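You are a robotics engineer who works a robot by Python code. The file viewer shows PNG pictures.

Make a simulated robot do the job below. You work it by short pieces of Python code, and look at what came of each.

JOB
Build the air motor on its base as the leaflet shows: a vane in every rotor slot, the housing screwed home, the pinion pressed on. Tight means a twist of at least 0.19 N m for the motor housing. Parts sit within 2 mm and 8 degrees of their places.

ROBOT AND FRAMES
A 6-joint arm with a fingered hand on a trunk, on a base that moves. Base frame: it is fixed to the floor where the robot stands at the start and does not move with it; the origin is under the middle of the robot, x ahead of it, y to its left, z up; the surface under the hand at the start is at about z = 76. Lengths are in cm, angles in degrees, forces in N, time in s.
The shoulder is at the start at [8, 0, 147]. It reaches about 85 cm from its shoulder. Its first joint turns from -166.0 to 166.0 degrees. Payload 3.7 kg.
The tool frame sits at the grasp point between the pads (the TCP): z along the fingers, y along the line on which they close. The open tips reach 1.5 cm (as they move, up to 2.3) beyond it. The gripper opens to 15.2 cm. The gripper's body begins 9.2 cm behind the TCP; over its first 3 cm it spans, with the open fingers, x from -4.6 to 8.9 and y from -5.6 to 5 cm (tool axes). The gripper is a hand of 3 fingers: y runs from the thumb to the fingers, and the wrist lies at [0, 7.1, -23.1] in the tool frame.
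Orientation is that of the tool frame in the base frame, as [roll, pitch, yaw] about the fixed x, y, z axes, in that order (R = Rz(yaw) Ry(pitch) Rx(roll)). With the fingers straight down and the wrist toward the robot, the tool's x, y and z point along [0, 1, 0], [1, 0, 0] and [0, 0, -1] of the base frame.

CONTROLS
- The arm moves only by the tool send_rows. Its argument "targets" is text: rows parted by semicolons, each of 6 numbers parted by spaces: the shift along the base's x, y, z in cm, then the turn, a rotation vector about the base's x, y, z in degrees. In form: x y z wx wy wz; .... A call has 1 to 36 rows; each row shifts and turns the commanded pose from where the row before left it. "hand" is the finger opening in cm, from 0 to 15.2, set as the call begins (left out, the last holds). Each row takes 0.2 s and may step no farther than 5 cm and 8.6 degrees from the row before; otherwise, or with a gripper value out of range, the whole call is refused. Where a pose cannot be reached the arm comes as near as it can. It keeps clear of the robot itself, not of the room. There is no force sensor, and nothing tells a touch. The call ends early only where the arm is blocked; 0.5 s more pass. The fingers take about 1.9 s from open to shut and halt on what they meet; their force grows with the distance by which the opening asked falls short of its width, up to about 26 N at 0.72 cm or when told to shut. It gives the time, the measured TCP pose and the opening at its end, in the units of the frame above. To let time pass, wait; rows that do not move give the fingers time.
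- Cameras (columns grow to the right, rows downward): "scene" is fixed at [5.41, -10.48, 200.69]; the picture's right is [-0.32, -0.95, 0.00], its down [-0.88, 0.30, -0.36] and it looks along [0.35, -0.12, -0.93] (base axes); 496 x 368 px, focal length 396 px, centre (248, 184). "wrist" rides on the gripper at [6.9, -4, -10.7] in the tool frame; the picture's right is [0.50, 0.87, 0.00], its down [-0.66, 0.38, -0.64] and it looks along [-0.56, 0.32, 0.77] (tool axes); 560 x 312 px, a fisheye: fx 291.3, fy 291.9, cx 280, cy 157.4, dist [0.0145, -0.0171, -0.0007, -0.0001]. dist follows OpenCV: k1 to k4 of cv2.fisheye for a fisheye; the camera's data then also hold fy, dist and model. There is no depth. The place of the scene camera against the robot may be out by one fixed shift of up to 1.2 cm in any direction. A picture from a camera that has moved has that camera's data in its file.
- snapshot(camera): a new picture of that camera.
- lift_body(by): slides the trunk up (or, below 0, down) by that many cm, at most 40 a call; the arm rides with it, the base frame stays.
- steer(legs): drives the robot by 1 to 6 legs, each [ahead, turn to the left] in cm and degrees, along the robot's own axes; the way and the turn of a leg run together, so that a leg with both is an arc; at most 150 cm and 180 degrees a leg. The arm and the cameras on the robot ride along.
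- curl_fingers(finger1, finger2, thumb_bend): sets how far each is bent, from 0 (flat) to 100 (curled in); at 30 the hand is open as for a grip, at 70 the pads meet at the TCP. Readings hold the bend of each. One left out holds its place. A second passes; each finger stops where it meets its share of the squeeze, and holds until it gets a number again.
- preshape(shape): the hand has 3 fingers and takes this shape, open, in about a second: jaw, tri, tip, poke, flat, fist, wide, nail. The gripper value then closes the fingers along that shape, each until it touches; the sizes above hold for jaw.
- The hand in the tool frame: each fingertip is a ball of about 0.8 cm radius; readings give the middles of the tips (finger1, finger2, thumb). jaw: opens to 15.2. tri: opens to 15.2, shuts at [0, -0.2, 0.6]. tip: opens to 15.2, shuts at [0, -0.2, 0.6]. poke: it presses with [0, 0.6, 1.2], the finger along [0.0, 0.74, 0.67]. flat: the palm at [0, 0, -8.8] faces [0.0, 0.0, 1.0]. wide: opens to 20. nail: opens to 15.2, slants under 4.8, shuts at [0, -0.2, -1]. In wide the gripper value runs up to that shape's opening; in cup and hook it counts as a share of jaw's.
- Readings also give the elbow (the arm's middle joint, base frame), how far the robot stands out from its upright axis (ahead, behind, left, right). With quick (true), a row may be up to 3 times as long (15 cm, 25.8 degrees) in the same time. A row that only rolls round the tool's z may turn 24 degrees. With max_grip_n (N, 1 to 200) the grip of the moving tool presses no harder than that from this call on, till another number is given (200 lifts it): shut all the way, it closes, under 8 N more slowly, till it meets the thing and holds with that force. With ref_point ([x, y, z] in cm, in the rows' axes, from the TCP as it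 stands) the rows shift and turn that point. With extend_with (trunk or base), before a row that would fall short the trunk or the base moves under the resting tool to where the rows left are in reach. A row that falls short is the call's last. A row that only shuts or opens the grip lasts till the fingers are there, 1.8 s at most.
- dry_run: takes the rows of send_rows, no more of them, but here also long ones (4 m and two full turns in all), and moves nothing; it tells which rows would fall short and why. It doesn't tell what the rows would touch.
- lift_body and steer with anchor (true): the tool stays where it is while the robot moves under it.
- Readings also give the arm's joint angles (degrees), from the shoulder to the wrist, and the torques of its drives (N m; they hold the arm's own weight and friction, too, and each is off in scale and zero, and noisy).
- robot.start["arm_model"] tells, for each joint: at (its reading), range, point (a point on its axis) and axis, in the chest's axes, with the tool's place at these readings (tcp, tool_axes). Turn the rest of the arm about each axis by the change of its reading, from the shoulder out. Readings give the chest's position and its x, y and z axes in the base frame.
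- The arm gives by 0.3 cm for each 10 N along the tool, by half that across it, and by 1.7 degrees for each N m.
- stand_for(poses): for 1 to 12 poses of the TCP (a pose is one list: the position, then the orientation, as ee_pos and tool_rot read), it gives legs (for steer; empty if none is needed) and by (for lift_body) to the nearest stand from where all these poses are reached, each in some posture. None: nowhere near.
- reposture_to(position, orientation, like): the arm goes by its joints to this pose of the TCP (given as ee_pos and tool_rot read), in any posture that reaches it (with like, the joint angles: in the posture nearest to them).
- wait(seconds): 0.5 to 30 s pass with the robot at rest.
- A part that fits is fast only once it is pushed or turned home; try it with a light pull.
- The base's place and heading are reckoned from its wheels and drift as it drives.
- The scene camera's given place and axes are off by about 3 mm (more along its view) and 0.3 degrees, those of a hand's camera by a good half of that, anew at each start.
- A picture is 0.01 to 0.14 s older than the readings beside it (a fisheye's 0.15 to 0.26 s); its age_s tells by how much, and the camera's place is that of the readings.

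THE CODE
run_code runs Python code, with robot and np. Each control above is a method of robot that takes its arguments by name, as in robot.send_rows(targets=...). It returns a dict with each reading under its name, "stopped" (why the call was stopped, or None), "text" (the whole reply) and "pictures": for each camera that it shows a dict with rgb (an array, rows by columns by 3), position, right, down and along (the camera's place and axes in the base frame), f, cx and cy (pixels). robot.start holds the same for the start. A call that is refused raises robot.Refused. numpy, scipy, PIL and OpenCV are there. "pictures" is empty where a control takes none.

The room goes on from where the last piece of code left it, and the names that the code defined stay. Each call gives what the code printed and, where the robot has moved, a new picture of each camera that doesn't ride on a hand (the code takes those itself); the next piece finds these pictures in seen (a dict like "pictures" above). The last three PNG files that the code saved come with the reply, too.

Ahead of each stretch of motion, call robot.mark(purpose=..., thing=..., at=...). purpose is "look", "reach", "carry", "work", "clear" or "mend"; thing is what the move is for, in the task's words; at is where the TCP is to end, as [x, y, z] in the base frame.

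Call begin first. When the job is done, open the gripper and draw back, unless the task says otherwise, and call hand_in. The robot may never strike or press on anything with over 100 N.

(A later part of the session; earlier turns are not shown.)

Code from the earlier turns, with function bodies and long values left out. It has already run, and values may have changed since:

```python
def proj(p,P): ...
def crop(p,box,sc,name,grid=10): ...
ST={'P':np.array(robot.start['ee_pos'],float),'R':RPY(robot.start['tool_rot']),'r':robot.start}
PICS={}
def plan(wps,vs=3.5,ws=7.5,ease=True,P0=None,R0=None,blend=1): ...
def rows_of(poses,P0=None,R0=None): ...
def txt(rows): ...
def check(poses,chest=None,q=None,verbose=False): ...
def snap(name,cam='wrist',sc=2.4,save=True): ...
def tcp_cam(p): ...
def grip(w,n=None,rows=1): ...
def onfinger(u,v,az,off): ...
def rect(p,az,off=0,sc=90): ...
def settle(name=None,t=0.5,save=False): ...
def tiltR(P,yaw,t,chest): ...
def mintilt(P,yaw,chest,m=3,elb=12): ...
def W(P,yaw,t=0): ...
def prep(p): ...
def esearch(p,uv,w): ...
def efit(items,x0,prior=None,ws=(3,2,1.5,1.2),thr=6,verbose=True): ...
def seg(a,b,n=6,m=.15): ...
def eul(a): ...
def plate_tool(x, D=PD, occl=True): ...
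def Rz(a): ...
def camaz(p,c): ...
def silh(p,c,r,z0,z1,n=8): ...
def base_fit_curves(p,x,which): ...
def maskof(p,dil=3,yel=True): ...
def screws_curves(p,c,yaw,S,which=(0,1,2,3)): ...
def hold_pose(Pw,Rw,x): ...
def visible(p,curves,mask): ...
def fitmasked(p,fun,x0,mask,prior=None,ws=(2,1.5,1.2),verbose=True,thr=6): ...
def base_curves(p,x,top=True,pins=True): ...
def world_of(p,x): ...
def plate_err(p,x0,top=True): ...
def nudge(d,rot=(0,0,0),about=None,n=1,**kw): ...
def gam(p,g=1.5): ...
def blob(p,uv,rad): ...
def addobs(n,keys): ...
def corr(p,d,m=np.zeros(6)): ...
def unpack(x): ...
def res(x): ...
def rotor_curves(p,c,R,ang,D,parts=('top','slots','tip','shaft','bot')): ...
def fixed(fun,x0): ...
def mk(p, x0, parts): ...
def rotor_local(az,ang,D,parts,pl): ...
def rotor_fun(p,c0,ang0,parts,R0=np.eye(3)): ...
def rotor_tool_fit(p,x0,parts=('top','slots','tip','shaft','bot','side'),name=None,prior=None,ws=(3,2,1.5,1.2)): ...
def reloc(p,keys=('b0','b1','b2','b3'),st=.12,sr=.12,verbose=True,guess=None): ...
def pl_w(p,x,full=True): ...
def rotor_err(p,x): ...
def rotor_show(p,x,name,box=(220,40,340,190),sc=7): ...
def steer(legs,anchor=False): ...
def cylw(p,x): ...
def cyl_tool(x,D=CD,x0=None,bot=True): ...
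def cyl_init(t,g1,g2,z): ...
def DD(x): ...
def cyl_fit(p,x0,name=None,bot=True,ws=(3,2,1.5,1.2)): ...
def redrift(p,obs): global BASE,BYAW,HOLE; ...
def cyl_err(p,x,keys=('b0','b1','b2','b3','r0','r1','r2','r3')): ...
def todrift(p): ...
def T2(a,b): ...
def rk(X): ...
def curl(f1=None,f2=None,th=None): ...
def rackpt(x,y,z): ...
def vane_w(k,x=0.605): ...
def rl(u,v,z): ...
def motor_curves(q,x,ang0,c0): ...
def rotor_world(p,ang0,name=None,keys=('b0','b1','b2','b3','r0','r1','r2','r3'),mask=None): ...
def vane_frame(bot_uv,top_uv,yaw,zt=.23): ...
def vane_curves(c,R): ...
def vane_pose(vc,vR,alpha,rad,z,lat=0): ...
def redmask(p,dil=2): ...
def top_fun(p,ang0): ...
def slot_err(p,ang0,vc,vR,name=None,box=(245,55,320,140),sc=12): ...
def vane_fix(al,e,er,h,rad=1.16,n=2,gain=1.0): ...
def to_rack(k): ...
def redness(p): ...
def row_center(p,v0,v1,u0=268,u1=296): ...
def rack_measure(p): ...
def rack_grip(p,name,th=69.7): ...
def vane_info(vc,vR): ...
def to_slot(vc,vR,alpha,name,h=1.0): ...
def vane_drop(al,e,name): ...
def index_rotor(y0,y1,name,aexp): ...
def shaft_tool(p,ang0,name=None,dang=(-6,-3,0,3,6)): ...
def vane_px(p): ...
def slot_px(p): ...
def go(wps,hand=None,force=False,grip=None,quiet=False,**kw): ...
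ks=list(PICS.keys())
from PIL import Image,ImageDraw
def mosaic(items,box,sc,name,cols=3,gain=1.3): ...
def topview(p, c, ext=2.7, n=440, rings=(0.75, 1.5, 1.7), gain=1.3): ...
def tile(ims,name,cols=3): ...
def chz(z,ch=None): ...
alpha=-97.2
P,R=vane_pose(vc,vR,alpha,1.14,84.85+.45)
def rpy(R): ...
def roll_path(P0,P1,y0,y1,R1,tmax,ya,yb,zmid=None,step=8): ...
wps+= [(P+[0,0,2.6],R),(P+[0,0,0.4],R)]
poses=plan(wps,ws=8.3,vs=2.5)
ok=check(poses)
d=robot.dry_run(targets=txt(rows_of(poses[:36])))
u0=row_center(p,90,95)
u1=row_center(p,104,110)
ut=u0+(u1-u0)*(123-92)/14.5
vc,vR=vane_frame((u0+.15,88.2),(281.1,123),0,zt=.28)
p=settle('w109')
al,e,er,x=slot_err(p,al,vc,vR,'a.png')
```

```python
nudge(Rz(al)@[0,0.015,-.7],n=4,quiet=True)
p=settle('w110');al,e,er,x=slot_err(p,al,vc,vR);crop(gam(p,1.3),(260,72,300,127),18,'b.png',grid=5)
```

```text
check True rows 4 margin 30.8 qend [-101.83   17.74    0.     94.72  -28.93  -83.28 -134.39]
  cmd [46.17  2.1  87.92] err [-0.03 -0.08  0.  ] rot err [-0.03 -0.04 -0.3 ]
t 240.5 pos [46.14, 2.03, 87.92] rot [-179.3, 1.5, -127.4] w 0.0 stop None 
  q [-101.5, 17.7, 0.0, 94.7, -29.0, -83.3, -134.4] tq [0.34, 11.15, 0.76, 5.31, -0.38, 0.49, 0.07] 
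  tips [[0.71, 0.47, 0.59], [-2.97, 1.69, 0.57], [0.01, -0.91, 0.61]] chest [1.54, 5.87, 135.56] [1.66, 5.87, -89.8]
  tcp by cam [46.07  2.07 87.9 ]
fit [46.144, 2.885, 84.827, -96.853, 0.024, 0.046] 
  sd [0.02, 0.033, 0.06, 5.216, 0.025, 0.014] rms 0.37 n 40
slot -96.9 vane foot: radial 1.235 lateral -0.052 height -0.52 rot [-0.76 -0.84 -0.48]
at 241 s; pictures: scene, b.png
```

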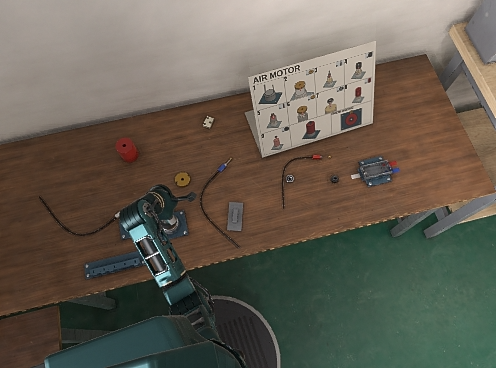

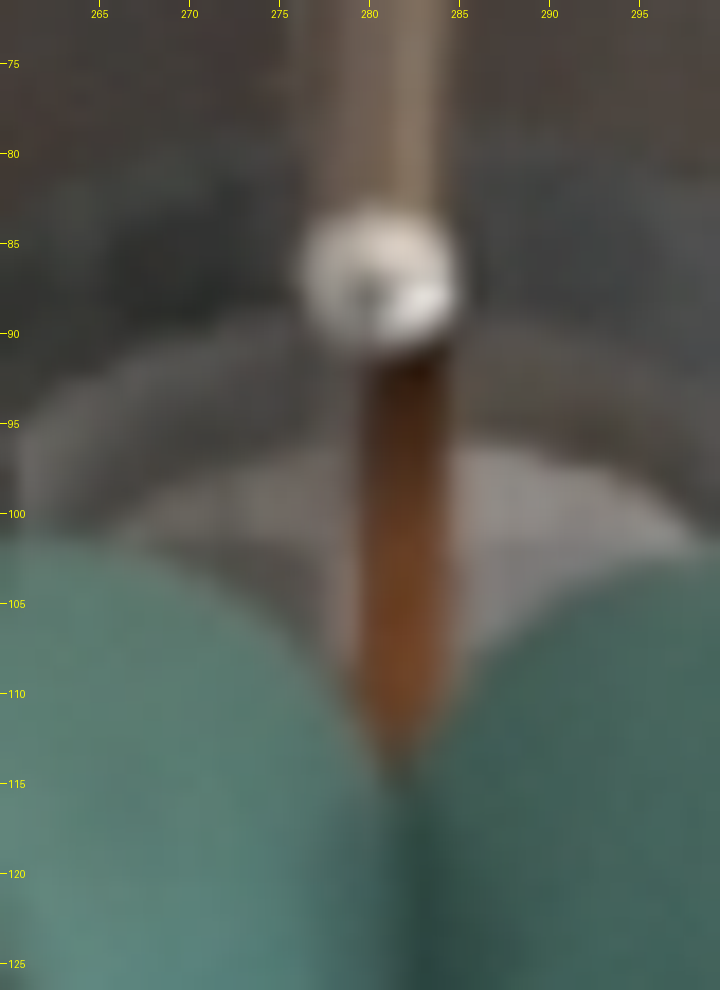

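```python
curl(None,50,None)
nudge(Rz(al)@[1.08-e[0],0.02,-1.55-e[2]],n=4,quiet=True)
p=snap('w111',save=False);crop(gam(p,1.3),(240,70,320,150),10,'b.png',grid=5)
robot.mark(purpose='clear',thing='vane',at=ST['P'].tolist())
curl(63,None,63)
p=snap('w112',save=False);crop(gam(p,1.3),(240,70,320,150),10,'a.png',grid=5)
```

```text
t 241.4 pos [46.15, 2.03, 87.93] rot [-179.3, 1.5, -127.4] w 0.0 stop None 
  q [-101.5, 17.7, 0.0, 94.8, -29.0, -83.3, -134.4] tq [0.29, 11.08, 0.83, 5.13, -0.37, 0.51, 0.08] 
  tips [[0.7, 0.29, 0.55], [-3.91, 2.25, 0.59], [0.01, -0.91, 0.61]] chest [1.53, 5.87, 135.56] [1.66, 5.87, -89.8]
  bend [71.0, 51.0, 69.0]
check True rows 4 margin 32.2 qend [-102.04   17.44    0.     92.89  -29.17  -81.5  -133.18]
  cmd [46.21  2.25 86.89] err [-0.02 -0.1  -0.01] rot err [-0.03 -0.04 -0.3 ]
t 243.8 pos [46.22, 2.16, 86.89] rot [-179.3, 1.5, -127.4] w 1.93 stop None 
  q [-101.7, 17.5, 0.0, 92.8, -29.3, -81.5, -133.1] tq [0.26, 11.16, 0.77, 5.32, -0.42, 0.49, 0.07] 
  tips [[1.56, 0.97, 0.51], [-4.08, 2.3, 0.56], [0.0, -2.15, 0.61]] chest [1.54, 5.88, 135.56] [1.66, 5.87, -89.8]
  bend [65.0, 50.0, 63.0]
at 244 s; pictures: scene, b.png, a.png
```

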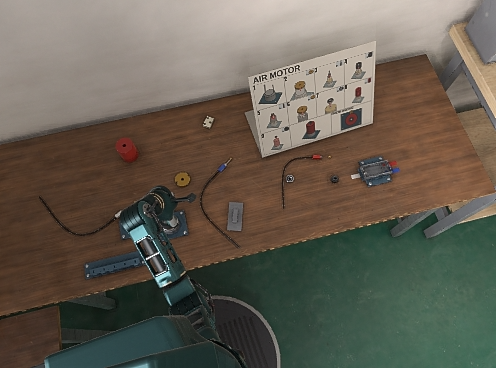

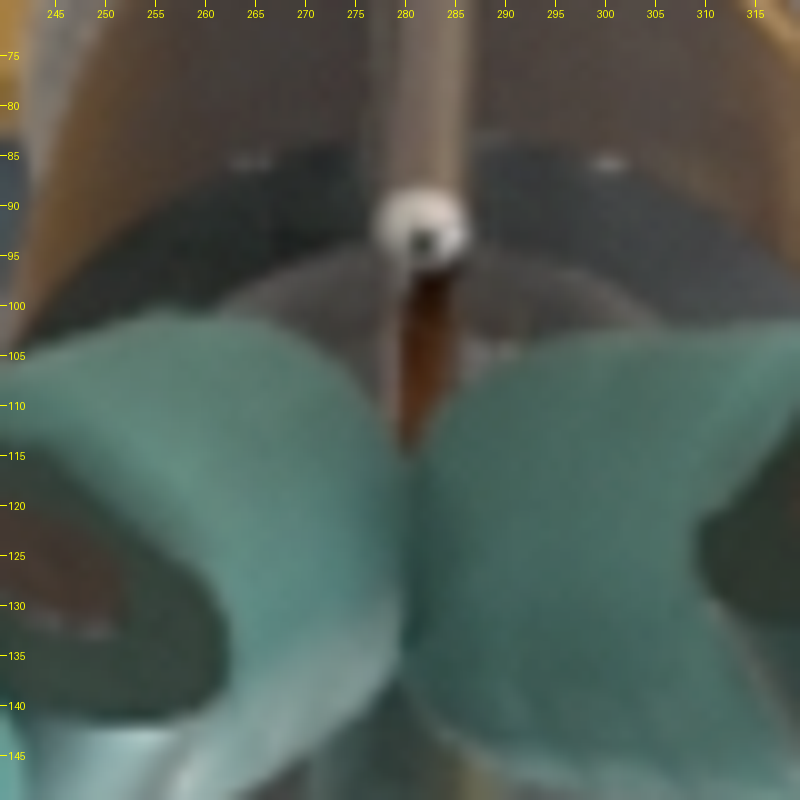

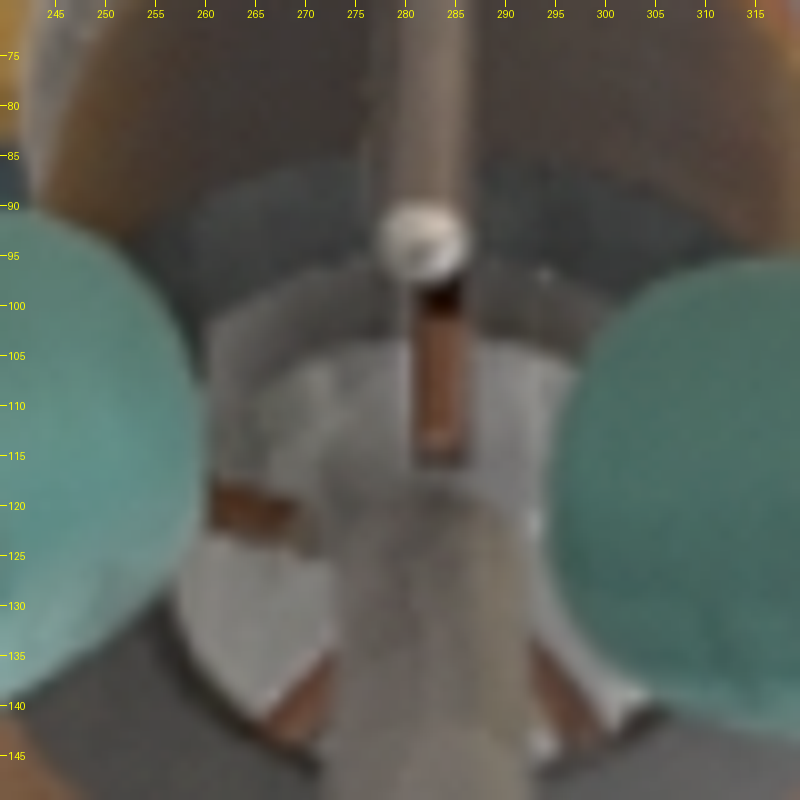

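```python
d,a=shaft_tool(PICS['w112'],-97)
print(ST['P']+d, np.array(ST['r']['ee_pos'])+d)
C0=np.array(ST['r']['ee_pos'])+d
robot.mark(purpose='reach',thing='rotor',at=[46.15,2.8,87.5])
go([((46.17,2.84,87.5),256)],vs=1.0,hand=2.0,grip=7,quiet=True)
p=settle('w113',t=0.8);d,a=shaft_tool(p,-97,'a.png')
```

```text
rotor [ 46.22   2.83  84.97 -98.73] rel. TCP [-0.02  0.59 -1.92]
[46.19  2.84 84.97] [46.2   2.75 84.97]
check True rows 5 margin 14.8 qend [ -99.82   16.05    0.     96.54  -15.67  -75.67 -157.18]
  cmd [46.17  2.84 87.5 ] err [ 0.05 -0.17 -0.08] rot err [ 0.19 -0.05  0.1 ]
t 246.1 pos [46.23, 2.68, 87.41] rot [-179.9, 0.2, -104.0] w 1.83 stop None 
  q [-99.4, 16.1, 0.0, 96.7, -15.5, -75.7, -157.3] tq [0.19, 11.02, 1.0, 5.38, -0.21, 0.62, 0.07] 
  tips [[1.49, 0.91, 0.6], [-1.6, 0.88, 0.59], [0.01, -1.83, 0.79]] chest [1.53, 5.87, 135.56] [1.66, 5.87, -89.8]
  tcp by cam [46.15  2.73 87.62]
rotor [ 46.18   2.71  85.02 -97.7 ] rel. TCP [ 0.03 -0.02 -2.59]
at 246 s; pictures: scene, a.png
```

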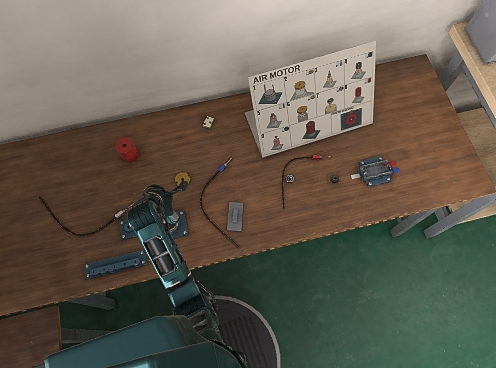

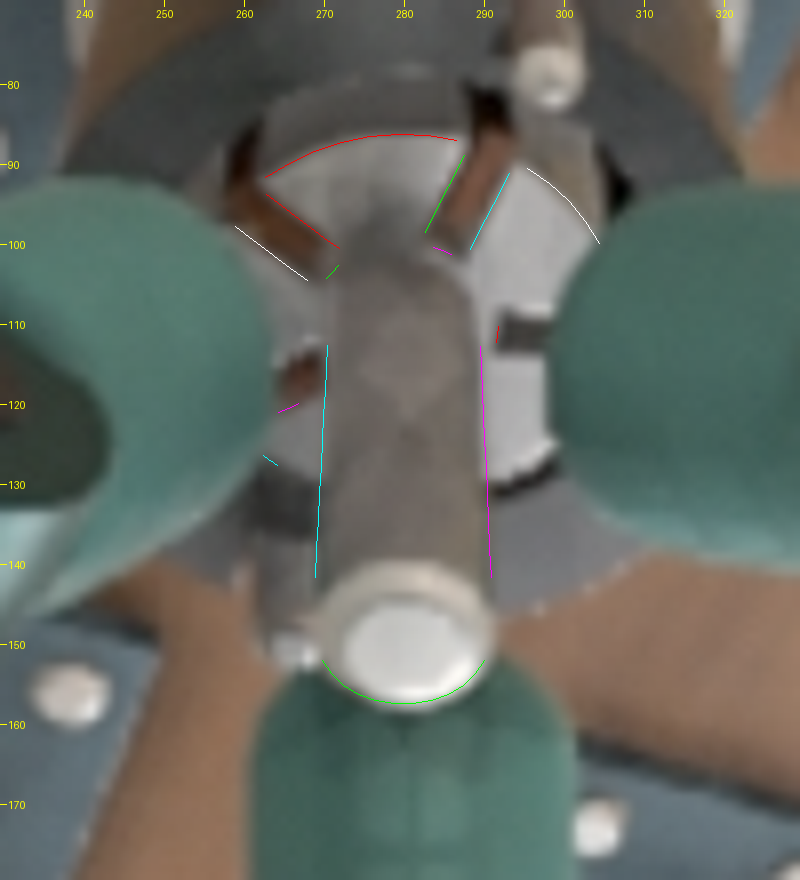

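```python
grip(0,7,rows=4)
p=snap('w114',save=False);print(p['r']['fingertips'],p['r']['bend']);crop(gam(p,1.3),(230,70,330,180),8,'a.png',grid=10)
```

```text
t 247.4 pos [46.24, 2.68, 87.38] rot [-179.9, 0.2, -104.0] w 0.32 stop None 
  q [-99.4, 16.1, 0.0, 96.6, -15.5, -75.6, -157.2] tq [0.12, 11.01, 0.77, 5.23, -0.19, 0.58, 0.07] 
  tips [[0.98, 0.6, 0.71], [-0.92, 0.44, 0.59], [0.05, -1.08, 0.63]] chest [1.53, 5.87, 135.56] [1.66, 5.87, -89.8]
[[0.98, 0.6, 0.71], [-0.92, 0.44, 0.59], [0.05, -1.08, 0.63]] [68.0, 69.0, 69.0]
at 247 s; pictures: scene, a.png
```

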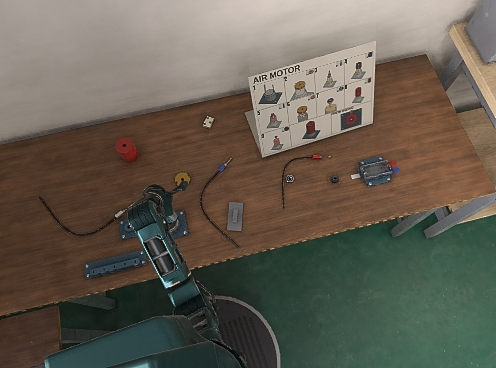

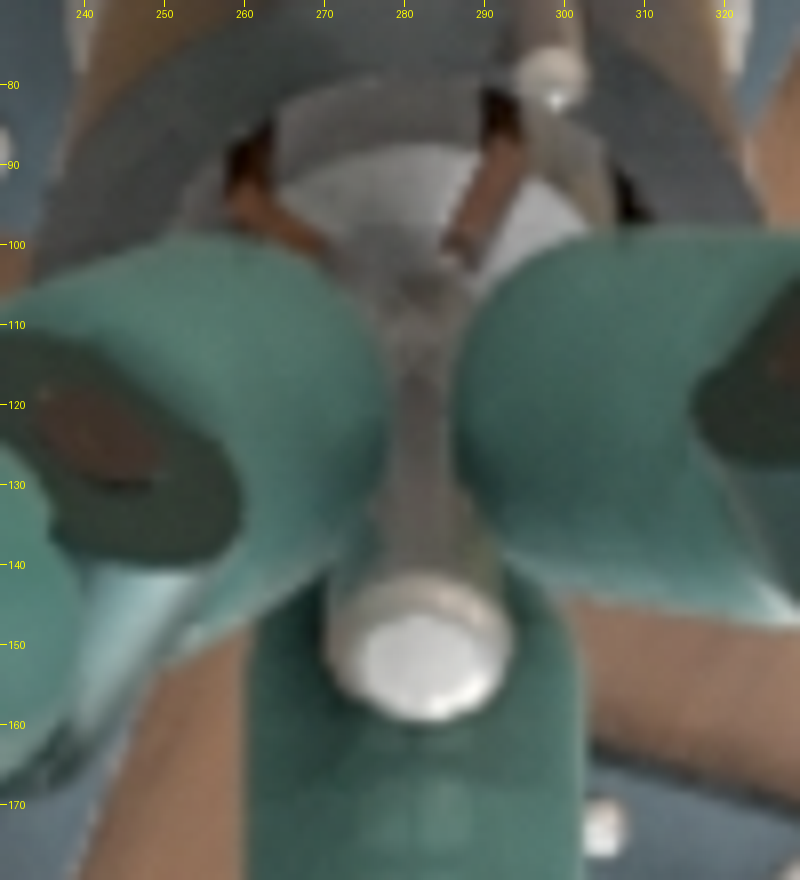

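```python
robot.mark(purpose='work',thing='rotor',at=[46.17,2.84,87.5])
go([((46.19,2.82,87.5),185)],ws=6.5)
p=snap('w115',save=False)
robot.mark(purpose='clear',thing='rotor',at=[46.2,2.8,90.5])
grip(3.2,rows=2)
p=settle('w116');d,a=shaft_tool(p,-169);c=tcp_cam(p)[0]+d
tile([topview(p,c,n=700,rings=(.62,1.41,1.6))],'a.png',1);crop(gam(p,1.3),(230,70,330,180),8,'b.png',grid=10)
```

```text
check True rows 12 margin 7.2 qend [-105.05   28.6     0.     76.16  -41.63 -107.81  -91.93]
t 250.1 pos [46.25, 2.67, 87.39] rot [-179.9, 0.1, -174.9] w 0.35 stop None 
  q [-104.7, 28.5, 0.0, 76.5, -41.7, -107.7, -92.2] tq [0.07, 13.04, 0.89, 4.59, -0.49, -0.02, 0.1] 
  tips [[0.98, 0.6, 0.71], [-0.92, 0.44, 0.59], [0.05, -1.08, 0.63]] chest [1.54, 5.87, 135.56] [1.66, 5.87, -89.8]
  cmd [46.19  2.82 87.5 ] err [ 0.06 -0.15 -0.11] rot err [-0.09 -0.11  0.1 ]
t 251.7 pos [46.26, 2.67, 87.4] rot [-180.0, 0.1, -174.7] w 3.21 stop None 
  q [-104.7, 28.5, 0.0, 76.4, -41.7, -107.7, -92.3] tq [0.25, 12.98, 0.72, 4.94, -0.55, 0.1, 0.06] 
  tips [[2.0, 1.26, 0.57], [-2.08, 1.16, 0.55], [-0.03, -2.38, 0.67]] chest [1.54, 5.88, 135.56] [1.66, 5.87, -89.8]
t 252.2 pos [46.26, 2.66, 87.4] rot [-180.0, 0.1, -174.7] w 3.21 stop None 
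  q [-104.7, 28.5, 0.0, 76.4, -41.7, -107.7, -92.3] tq [0.27, 13.13, 0.69, 4.78, -0.55, 0.08, 0.07] 
  tips [[2.0, 1.26, 0.57], [-2.08, 1.16, 0.55], [-0.03, -2.38, 0.67]] chest [1.54, 5.88, 135.56] [1.66, 5.87, -89.8]
  tcp by cam [46.14  2.77 87.54]
rotor [  46.08    2.76   85.05 -165.99] rel. TCP [-0.06 -0.01 -2.5 ]
at 252 s; pictures: scene, a.png, b.png
```

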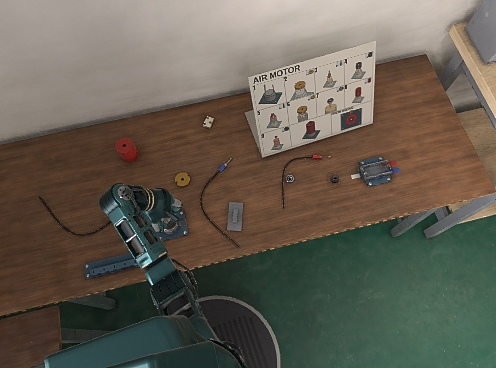

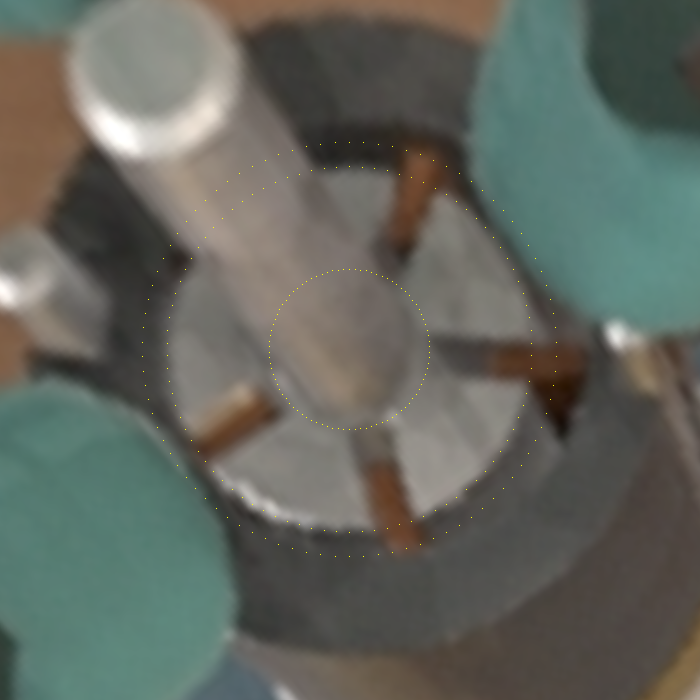

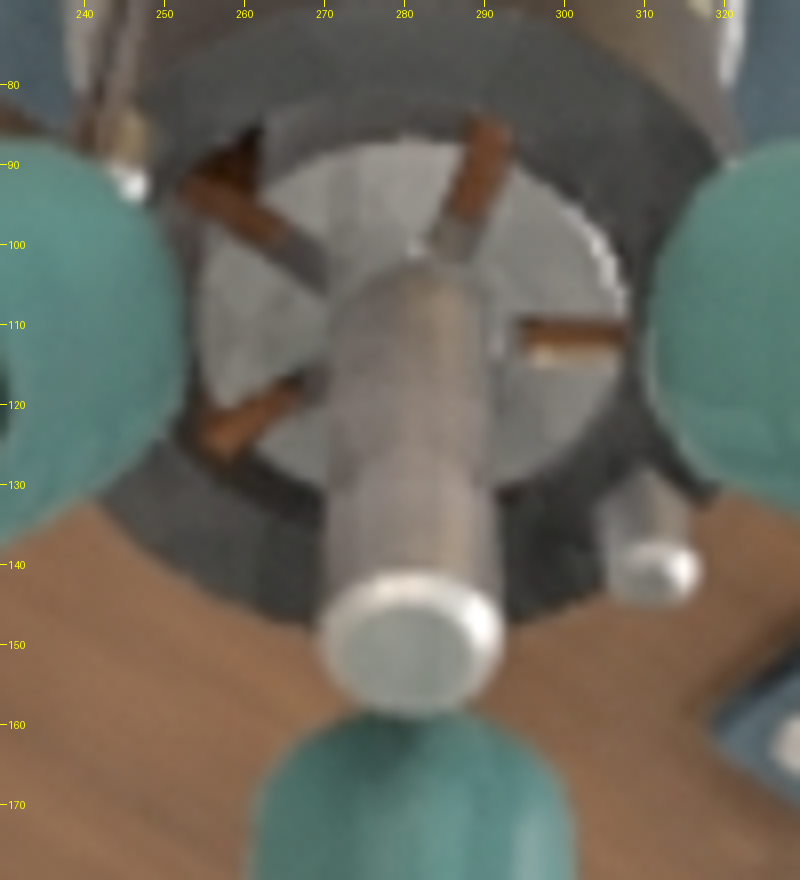

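```python
mosaic(['w113','w114','w115','w116','w57','w58'],(240,70,325,150),6,'a.png',cols=3,gain=1.5)
```

```text
at 252 s; pictures: a.png
```

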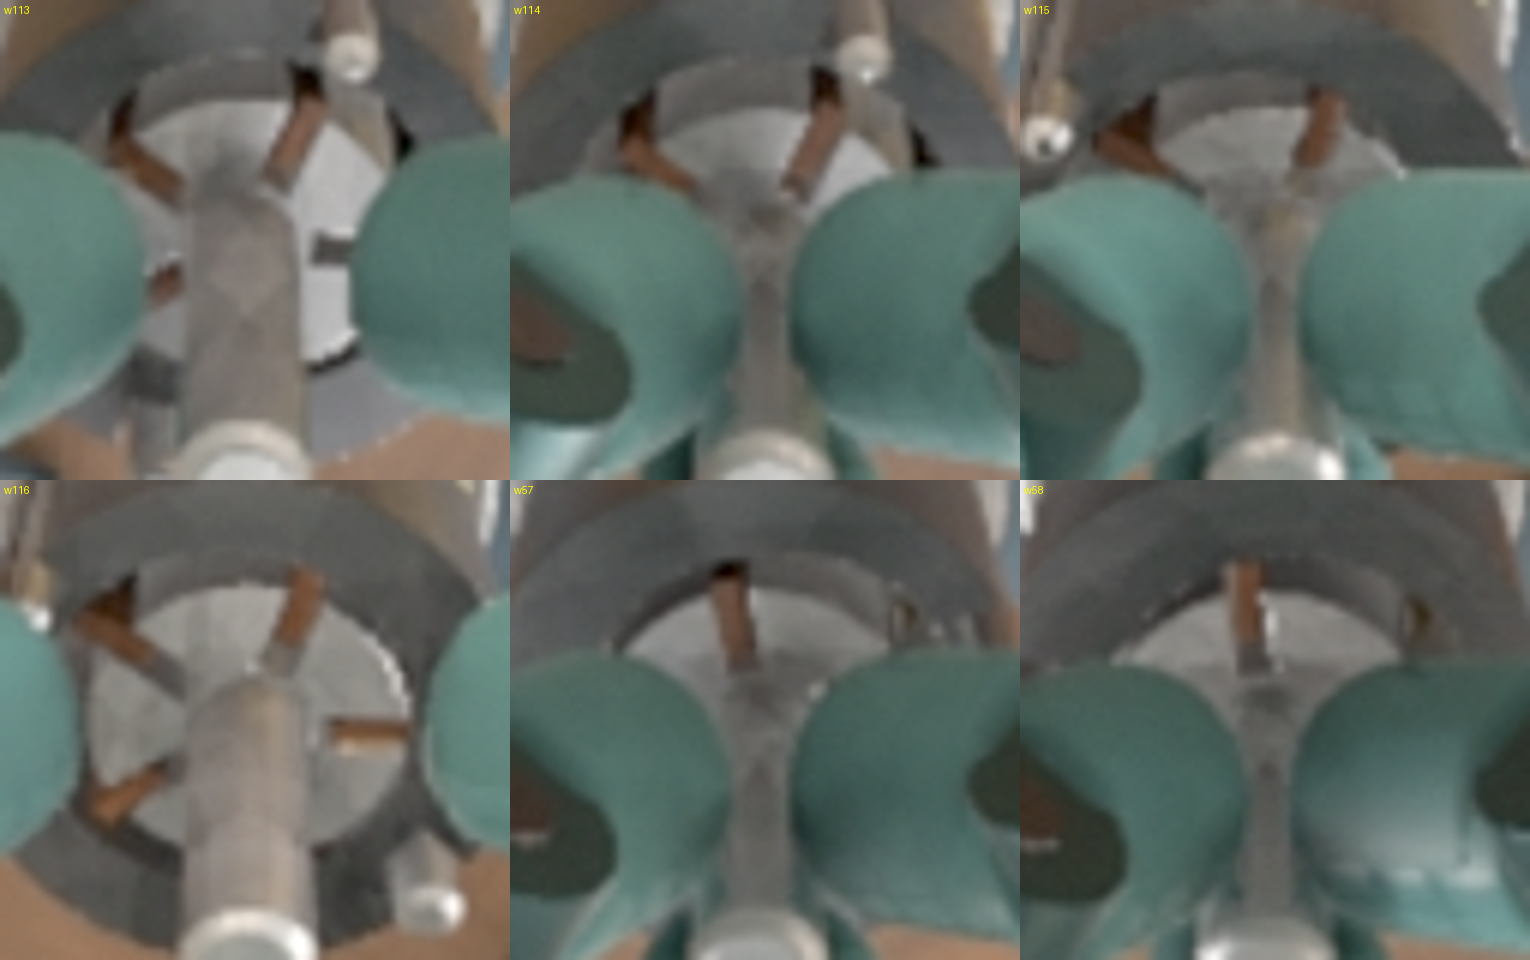

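```python
for k in ks[:30]:
    r=PICS[k]['r'];print(k,r['clock'],r['ee_pos'],r['tool_rot'],r.get('shape'),r.get('gripper_width'),PICS[k]['rgb'].shape)
print([k for k in ks[30:] ])
import glob;print(sorted(glob.glob('*.png'))[:80])
```

```text
Traceback (most recent call last):
  File "code131", line 2, in <module>
    r=PICS[k]['r'];print(k,r['clock'],r['ee_pos'],r['tool_rot'],r.get('shape'),r.get('gripper_width'),PICS[k]['rgb'].shape)
      ~~~~~~~^^^^^
KeyError: 'r'
at 252 s; pictures: none, as the robot has not moved
```

```python
for k in list(PICS.keys())[:55]:
    r=PICS[k].get('r',{});print(k,r.get('clock'),r.get('ee_pos'),r.get('tool_rot'),r.get('shape'),r.get('gripper_width'),PICS[k]['rgb'].shape)
import glob;print(sorted(glob.glob('*.png'))[:80])
```

```text
S0 None None None None None (368, 496, 3)
W0 None None None None None (312, 560, 3)
w1 None None None None None (312, 560, 3)
s1 None None None None None (368, 496, 3)
w2 None None None None None (312, 560, 3)
s2 None None None None None (368, 496, 3)
w3 None None None None None (312, 560, 3)
w4 None None None None None (312, 560, 3)
w5 14.3 [38.97, -38.75, 77.59] [-180.0, -0.2, 144.6] jaw 6.28 (312, 560, 3)
w6 15.2 [38.95, -38.8, 77.58] [180.0, 0.0, 144.5] jaw 4.91 (312, 560, 3)
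w6b 15.2 [38.95, -38.8, 77.58] [180.0, 0.0, 144.5] jaw 4.91 (312, 560, 3)
w7 16.5 [38.92, -38.81, 80.44] [180.0, -0.1, 144.5] jaw 4.13 (312, 560, 3)
w8 17.0 [39.0, -38.76, 80.38] [180.0, -0.1, 144.5] jaw 4.13 (312, 560, 3)
w9 18.2 [39.06, -38.87, 78.08] [-179.9, 0.0, 144.5] jaw 4.18 (312, 560, 3)
w10 19.5 [38.92, -38.83, 77.78] [180.0, -0.1, 144.5] jaw 6.15 (312, 560, 3)
w11 21.4 [38.74, -39.15, 77.54] [180.0, -0.1, 144.5] jaw 4.59 (312, 560, 3)
w12 22.7 [38.85, -39.08, 78.58] [180.0, -0.1, 144.5] jaw 3.22 (312, 560, 3)
w13 27.3 [38.83, -39.07, 80.58] [180.0, 0.0, 144.5] nail 5.9 (312, 560, 3)
w14 27.8 [38.83, -39.07, 80.58] [180.0, 0.0, 144.5] nail 5.84 (312, 560, 3)
w15 29.3 [38.68, -39.01, 76.83] [180.0, 0.0, 144.5] nail 5.84 (312, 560, 3)
w16 30.7 [38.62, -38.92, 76.46] [-179.9, 0.0, 144.5] nail 3.93 (312, 560, 3)
w17 31.8 [38.62, -38.95, 76.46] [180.0, 0.0, 144.5] nail 3.98 (312, 560, 3)
w18 33.6 [38.7, -38.92, 77.47] [180.0, -0.1, 144.5] nail 3.88 (312, 560, 3)
w19 40.6 [45.39, 2.35, 92.22] [-180.0, -0.3, -34.9] nail 3.81 (312, 560, 3)
w20 40.6 [45.39, 2.35, 92.22] [-180.0, -0.3, -34.9] nail 3.81 (312, 560, 3)
w21 42.6 [45.96, 2.47, 87.04] [-176.8, 4.4, -37.9] nail 3.82 (312, 560, 3)
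w22 44.1 [45.69, 2.16, 86.49] [-176.8, 4.4, -39.3] nail 3.82 (312, 560, 3)
w23 45.6 [45.59, 2.19, 85.28] [-176.8, 4.4, -38.7] nail 3.82 (312, 560, 3)
w24 47.5 [45.59, 2.32, 81.23] [-176.9, 4.5, -38.7] nail 3.83 (312, 560, 3)
w25 52.2 [45.66, 2.33, 88.8] [180.0, 0.1, -36.1] jaw 14.03 (312, 560, 3)
w26 53.8 [49.28, 15.01, 88.78] [179.8, -0.2, -35.1] jaw 15.2 (312, 560, 3)
s3 53.8 [49.28, 15.01, 88.78] [179.8, -0.2, -35.1] jaw 15.2 (368, 496, 3)
w27 54.3 [49.3, 14.99, 88.78] [179.9, -0.2, -35.1] jaw 15.2 (312, 560, 3)
w28 56.6 [49.09, 15.11, 84.37] [179.9, -0.2, -35.1] jaw 3.62 (312, 560, 3)
w29 58.7 [49.12, 15.17, 84.11] [179.9, -0.2, -35.1] jaw 0.6 (312, 560, 3)
w30 60.4 [49.08, 15.11, 86.26] [180.0, -0.1, -35.2] jaw 0.7 (312, 560, 3)
w31 63.6 [45.66, 2.51, 89.67] [180.0, -0.1, -35.2] jaw 0.7 (312, 560, 3)
w32 65.0 [45.65, 2.33, 88.93] [180.0, -0.1, -35.2] jaw 0.65 (312, 560, 3)
w33 67.0 [45.64, 2.2, 87.81] [-179.9, -0.1, -35.2] jaw 0.64 (312, 560, 3)
w34 70.8 [45.59, 2.2, 92.25] [180.0, -0.1, -35.2] jaw 7.94 (312, 560, 3)
s4 83.6 [45.47, 2.73, 92.27] [179.9, -0.1, -34.6] jaw 7.94 (368, 496, 3)
w35 83.6 [45.47, 2.73, 92.27] [179.9, -0.1, -34.6] jaw 7.94 (312, 560, 3)
w36 87.6 [48.14, -68.89, 92.33] [179.9, -0.1, -35.7] jaw 7.94 (312, 560, 3)
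w37 90.6 [45.02, -96.69, 82.97] [-179.8, 0.0, -3.1] jaw 6.94 (312, 560, 3)
w38 92.7 [45.29, -96.92, 78.88] [-179.9, 0.2, 24.0] jaw 6.94 (312, 560, 3)
w39 94.5 [45.52, -96.53, 78.9] [-179.9, 0.2, 24.0] jaw 4.77 (312, 560, 3)
w40 96.6 [45.56, -96.43, 82.89] [-179.8, 0.3, -3.8] jaw 4.75 (312, 560, 3)
s5 96.6 [45.56, -96.43, 82.89] [-179.8, 0.3, -3.8] jaw 4.75 (368, 496, 3)
w41 104.1 [46.36, 2.84, 93.73] [-179.7, 0.1, -48.5] jaw 4.7 (312, 560, 3)
w42 106.1 [46.14, 2.92, 89.17] [-179.7, 0.1, -48.5] jaw 4.7 (312, 560, 3)
w43 107.4 [46.1, 2.79, 88.26] [-179.8, 0.1, -48.1] jaw 4.71 (312, 560, 3)
w44 108.7 [46.01, 2.83, 87.05] [-179.9, 0.1, -48.0] jaw 4.69 (312, 560, 3)
w45 110.9 [46.07, 2.81, 84.36] [-179.8, 0.0, -48.1] jaw 4.69 (312, 560, 3)
w46 113.6 [46.17, 2.89, 90.51] [180.0, -0.4, -47.1] jaw 6.39 (312, 560, 3)
w47 116.3 [38.39, 15.87, 83.46] [179.8, -0.1, -35.7] jaw 5.1 (312, 560, 3)
['a.png', 'b.png', 'c.png', 'leaf.png', 'scene.png', 'w1.png', 'w13.png', 'w19.png', 'w26.png', 'w3.png', 'w35.png', 'w36.png', 'w4.png', 'w41.png', 'w47.png', 'w6b.png', 'w8.png', 'wrist.png']
at 252 s; pictures: none, as the robot has not moved
```

View leaf.png

```text
The path leaf.png is not an absolute path, it should start with `/`. Maybe you meant /leaf.png?
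```

```python
import os;print(os.getcwd())
Image.open('leaf.png').save('a.png')
mosaic(['w14','w15','w16','w18'],(150,30,410,230),3,'b.png',cols=2,gain=1.4)
```

```text
/workdir/runs/start0
at 252 s; pictures: a.png, b.png
```

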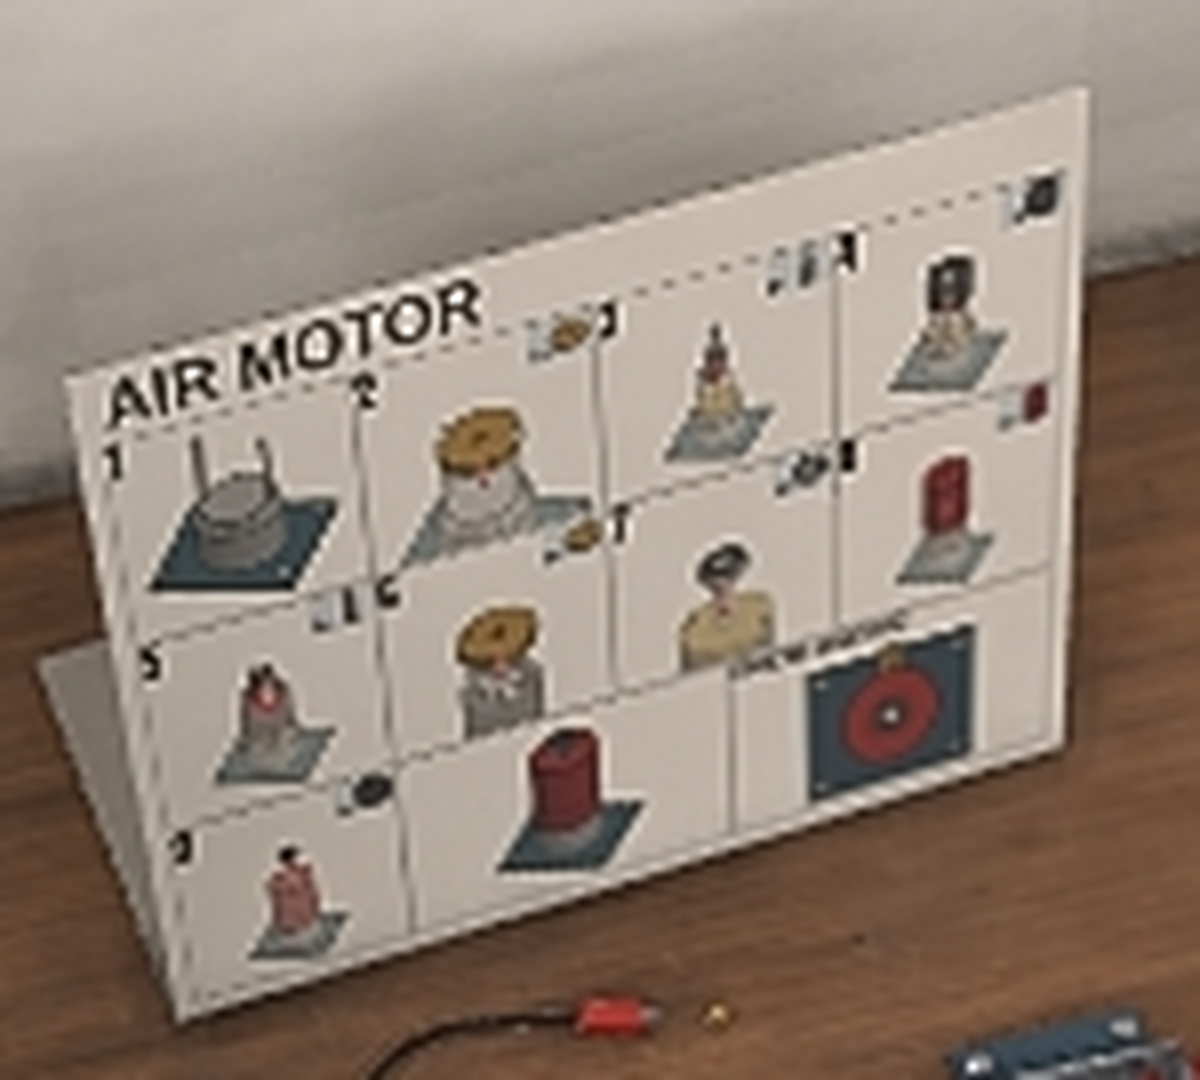

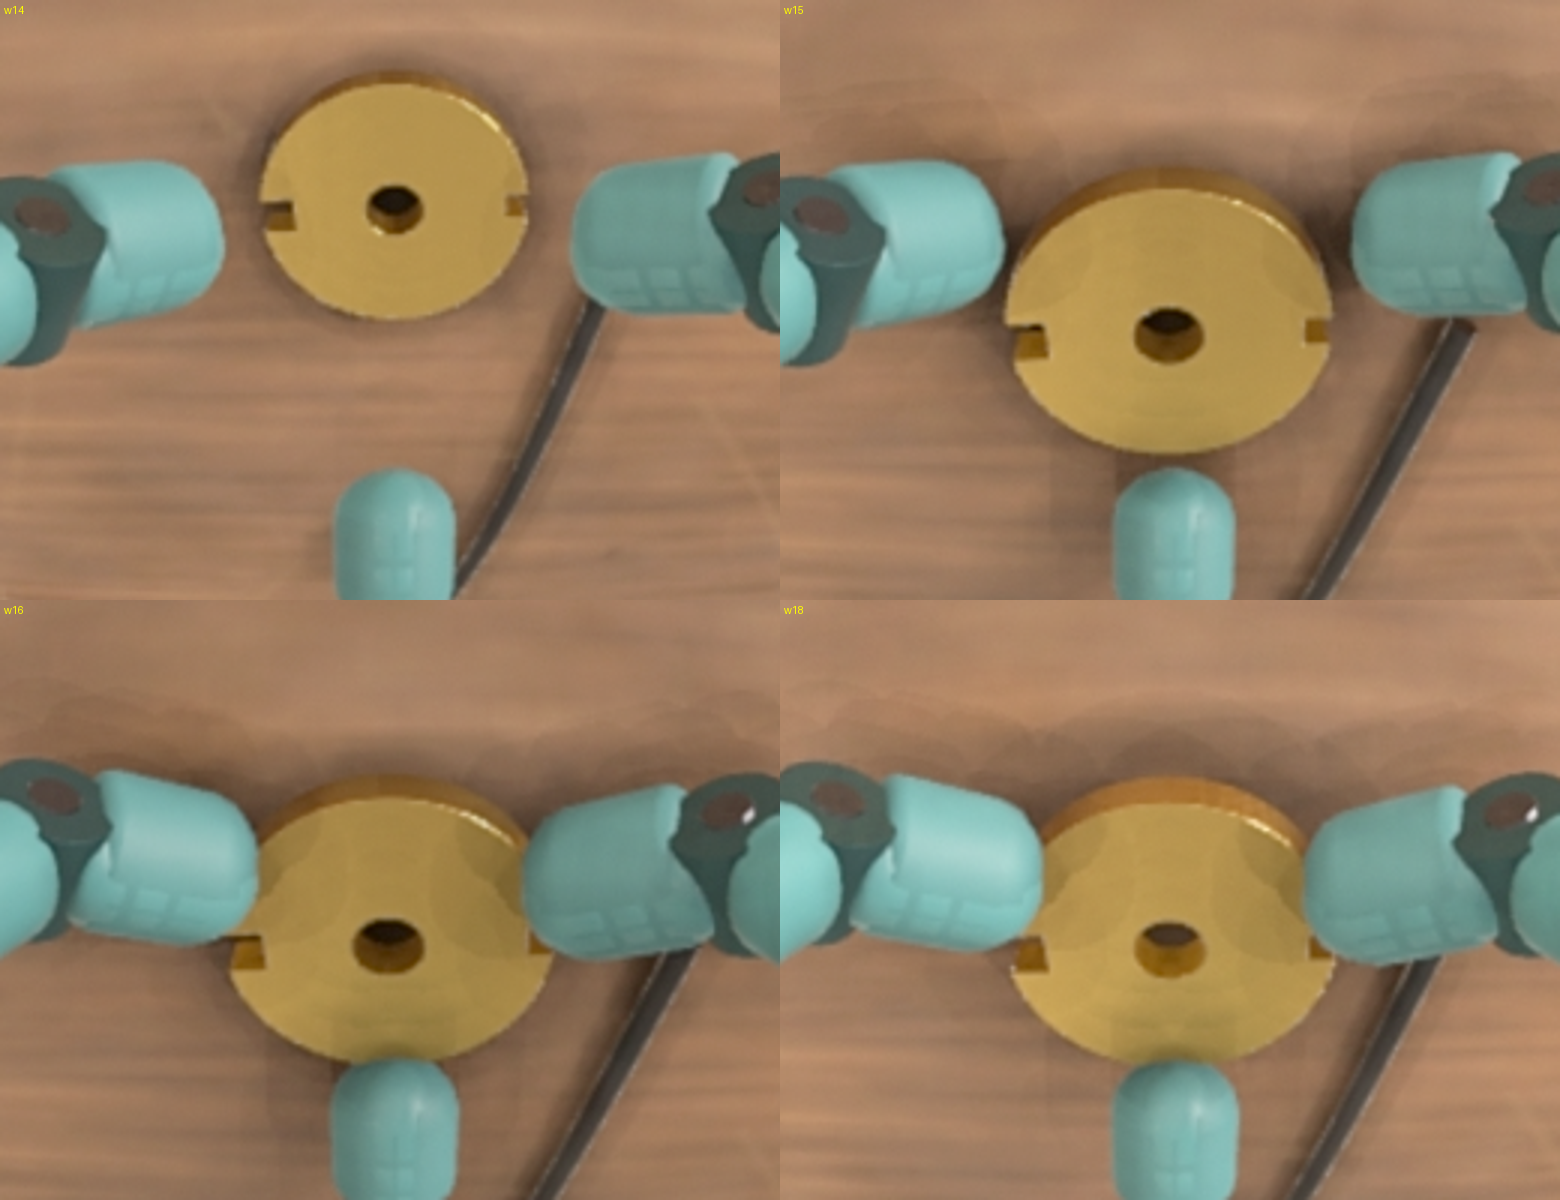

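```python
from scipy.ndimage import map_coordinates
def vane_prof(p,c,a0,h=0.08,show_=True):
    red=redness(p);out=[]
    for k in range(5):
        an=np.radians(a0+72*k);s=np.arange(0.5,2.05,.05)
        Pw=np.array(c)+np.stack([s*np.cos(an),s*np.sin(an),0*s-h],-1)
        uv=proj(p,Pw);v=map_coordinates(red,[uv[:,1],uv[:,0]],order=1)
        out.append(v)
        if show_: print('%4.0f'%((a0+72*k)%360),' '.join('%3.0f'%t for t in v))
    return out
print('    ',' '.join('%3.0f'%(100*t) for t in np.arange(0.5,2.05,.05)))
for k,a0 in (('w116',-166),('w113',-97.7),('w112',-98),('w100',-23.3)):
    d,aa=shaft_tool(PICS[k],a0);vane_prof(PICS[k],tcp_cam(PICS[k])[0]+d,aa)
for k in ('w39','w45','w29','w33'): print(k,PICS[k]['r']['fingertips'])
```

```text
      50  55  60  65  70  75  80  85  90  95 100 105 110 115 120 125 130 135 140 145 150 155 160 165 170 175 180 185 190 195 200
rotor [  46.08    2.76   85.05 -165.99] rel. TCP [-0.06 -0.01 -2.5 ]
 194  15  15  18  18  17  17  19  25  34  42  48  51  52  53  51  51  52  52  53  51  45  36  21   9   4   2   2   2   2   2   2
 266   9   8   8   7   7   6   5   5   6   8  12  21  29  35  38  39  39  39  40  40  39  38  36  34  31  25  17   9   5   4   5
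 338  13  12  12  11  11  10  10  12  18  26  34  39  43  46  49  51  52  54  55  56  56  54  47  36  25  15  10   7   5   4   4
  50  23  24  25  26  25  26  26  25  24  24  25  26  26  26  25  25  25  25  25  25  25  25  24  24  23  22  21  20  19  17  16
 122  11   9   8  11  16  25  37  43  47  47  47  47  47  46  46  44  41  35  27  17   8  -1  -9 -15 -20 -23 -24 -25 -25 -25 -26
rotor [ 46.18   2.71  85.02 -97.61] rel. TCP [ 0.03 -0.02 -2.6 ]
 262   8  10  13  16  18  22  28  34  40  43  45  45  45  46  44  43  41  41  40  36  30  21  12   7   6   7   9  12  15  17  19
 334   9  10  12  13  14  19  24  29  32  33  34  35  35  35  34  33  31  30  28  24  17  11   9   7   6   3   2   1   0  -0  -0
  46   9   8   9  13  18  23  25  23  19  12   2  -7 -15 -20 -22 -23 -24 -24 -23 -24 -25 -26 -25 -26 -26 -27 -27 -27 -27 -27 -27
 118  14  14  14  14  14  14  14  14  14  14  14  15  15  16  15  15  15  16  16  16  16  15  16  17  19  20  21  22  21  21  21
 190   5   4   2   2   3   4   5   5   3  -0  -7 -13 -17 -19 -20 -21 -22 -22 -22 -23 -21 -22 -22 -23 -22 -22 -22 -23 -23 -23 -22
rotor [ 46.22   2.83  84.97 -98.82] rel. TCP [-0.02  0.6  -1.93]
 261   8   8  12  17  25  33  40  43  44  45  45  45  45  46  47  46  45  44  41  34  27  18  13  10   9   8   9  12  17  22  26
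 333   8   8   9  12  16  19  22  25  28  29  32  34  33  31  23   9  -8 -22 -29 -32 -34 -36 -37 -39 -39 -40 -41 -40 -39 -39 -39
  45  10  10  10  10  11  12  13  17  21  26  31  35  37  38  39  38  38  37  32  26  19  13   8   6   4   3   4   4   4   4   4
 117  19  20  20  20  20  21  22  23  25  27  29  31  33  34  32  30  28  24  21  17  12   7   5   3   1   1   0   1   1   1   1
 189   6  -1  -7 -14 -18 -21 -23 -24 -24 -24 -24 -25 -25 -25 -24 -24 -24 -25 -25 -26 -25 -25 -24 -24 -24 -25 -25 -24 -24 -24 -24
rotor [ 46.25   2.73  84.95 -23.28] rel. TCP [-0.63  0.12 -1.93]
 337   7   8  11  15  21  26  30  32  33  33  33  33  32  31  31  31  29  27  22  16   9   4   2   1   1   1   0   0   0   0   1
  49   6   6   7  10  16  23  29  33  34  33  29  22  11  -1 -11 -17 -19 -20 -21 -22 -21 -22 -23 -23 -23 -23 -23 -23 -23 -23 -22
 121   9   9   9  10  11  13  16  20  26  31  35  38  39  38  37  37  35  35  31  27  20  14   7   3   1   1   1   0  -0  -1  -1
 193   7   7   8   8   8   8   8   8  10  12  16  22  26  30  33  36  37  38  40  41  39  37  31  25  17  11   7   4   3   2   2
 265   7   6   7   7   5   4   3   2   2   2  -0  -5  -9 -12 -14 -15 -16 -16 -17 -18 -18 -20 -20 -20 -20 -20 -20 -21 -21 -21 -21
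w39 [[2.66, 1.65, 0.46], [-2.42, 1.45, 0.55], [0.02, -3.1, 0.65]]
w45 [[2.66, 1.65, 0.46], [-2.42, 1.45, 0.55], [0.02, -3.1, 0.65]]
w29 [[0.77, 0.51, 0.6], [-0.8, 0.48, 0.6], [-0.09, -1.19, 0.61]]
w33 [[0.79, 0.39, 0.6], [-0.83, 0.42, 0.49], [-0.09, -1.19, 0.61]]
at 252 s; pictures: none, as the robot has not moved
```

```python
robot.mark(purpose='mend',thing='rotor',at=[46.19,2.82,87.5])
grip(0,7,rows=4)
tp=np.array(ST['r']['fingertips']);print(np.hypot(tp[:,0],tp[:,1]))
if np.hypot(tp[:,0],tp[:,1]).max()<1.3:
    go([(ST['P'],225)],ws=20.01,ease=False)
    p=snap('w117',save=False)
    grip(3.2,rows=2)
    p=snap('w118',save=False);d,a=shaft_tool(p,-126);c=tcp_cam(p)[0]+d
    print('    ',' '.join('%3.0f'%(100*t) for t in np.arange(0.5,2.05,.05)));vane_prof(p,c,a)
    tile([topview(p,c,n=700,rings=(.62,1.41,1.6))],'a.png',1);crop(gam(p,1.3),(230,70,330,180),8,'b.png',grid=10)
```

```text
t 254.1 pos [46.33, 2.75, 87.46] rot [-180.0, 0.1, -174.7] w 0.46 stop None 
  q [-104.7, 28.5, 0.0, 76.4, -41.7, -107.6, -92.3] tq [-0.04, 12.53, 0.68, 4.76, -0.44, -0.01, 0.03] 
  tips [[1.11, 0.53, 0.62], [-0.98, 0.54, 0.73], [0.01, -1.16, 0.57]] chest [1.55, 5.87, 135.56] [1.66, 5.87, -89.8]
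[1.23 1.12 1.16]
check True rows 2 margin 17.4 qend [-103.9    20.2     0.     90.14  -33.51  -87.53 -126.36]
t 255.1 pos [46.37, 2.73, 87.43] rot [-179.8, -0.1, -135.2] w 0.51 stop None 
  q [-103.6, 20.2, 0.0, 90.2, -33.7, -87.4, -126.4] tq [0.54, 11.36, 0.97, 5.56, -0.5, 0.49, -0.04] 
  tips [[1.11, 0.53, 0.62], [-0.76, 0.52, 0.73], [0.01, -1.16, 0.57]] chest [1.55, 6.06, 135.63] [1.66, 5.87, -89.8]
  cmd [46.19  2.82 87.5 ] err [ 0.18 -0.09 -0.07] rot err [-0.21 -0.07 -0.2 ]
t 256.6 pos [46.3, 2.71, 87.44] rot [-179.8, -0.1, -135.1] w 3.36 stop None 
  q [-103.6, 20.2, 0.0, 90.1, -33.7, -87.4, -126.6] tq [0.29, 11.64, 0.82, 5.02, -0.46, 0.4, 0.06] 
  tips [[2.06, 1.18, 0.69], [-2.12, 1.22, 0.64], [-0.01, -2.47, 0.58]] chest [1.53, 5.91, 135.55] [1.66, 5.87, -89.8]
rotor [  46.04    2.69   84.95 -129.55] rel. TCP [-0.05  0.04 -2.57]
      50  55  60  65  70  75  80  85  90  95 100 105 110 115 120 125 130 135 140 145 150 155 160 165 170 175 180 185 190 195 200
 230  13  13  14  13  11   9   8  11  17  26  35  42  43  46  47  47  48  48  49  49  49  46  38  28  17   7   3   2   2   1   1
 302   8   7   6   7   8   8   9   9  10  10  11  13  16  22  27  30  31  31  33  34  36  36  37  36  34  29  21  13   6   3   2
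  14  14  14  14  15  16  16  18  19  23  29  39  48  53  56  56  56  57  55  52  49  46  44  41  36  29  19  11   7   5   4   2
  86  18  18  18  19  19  20  20  21  22  23  23  23  23  23  23  23  23  24  26  26  27  28  29  30  31  32  32  33  33  33  33
 158  12  10   8   9  11  16  23  30  36  39  41  42  44  44  44  44  43  40  37  30  19   5  -7 -15 -20 -22 -22 -23 -25 -25 -25
at 257 s; pictures: scene, a.png, b.png
```

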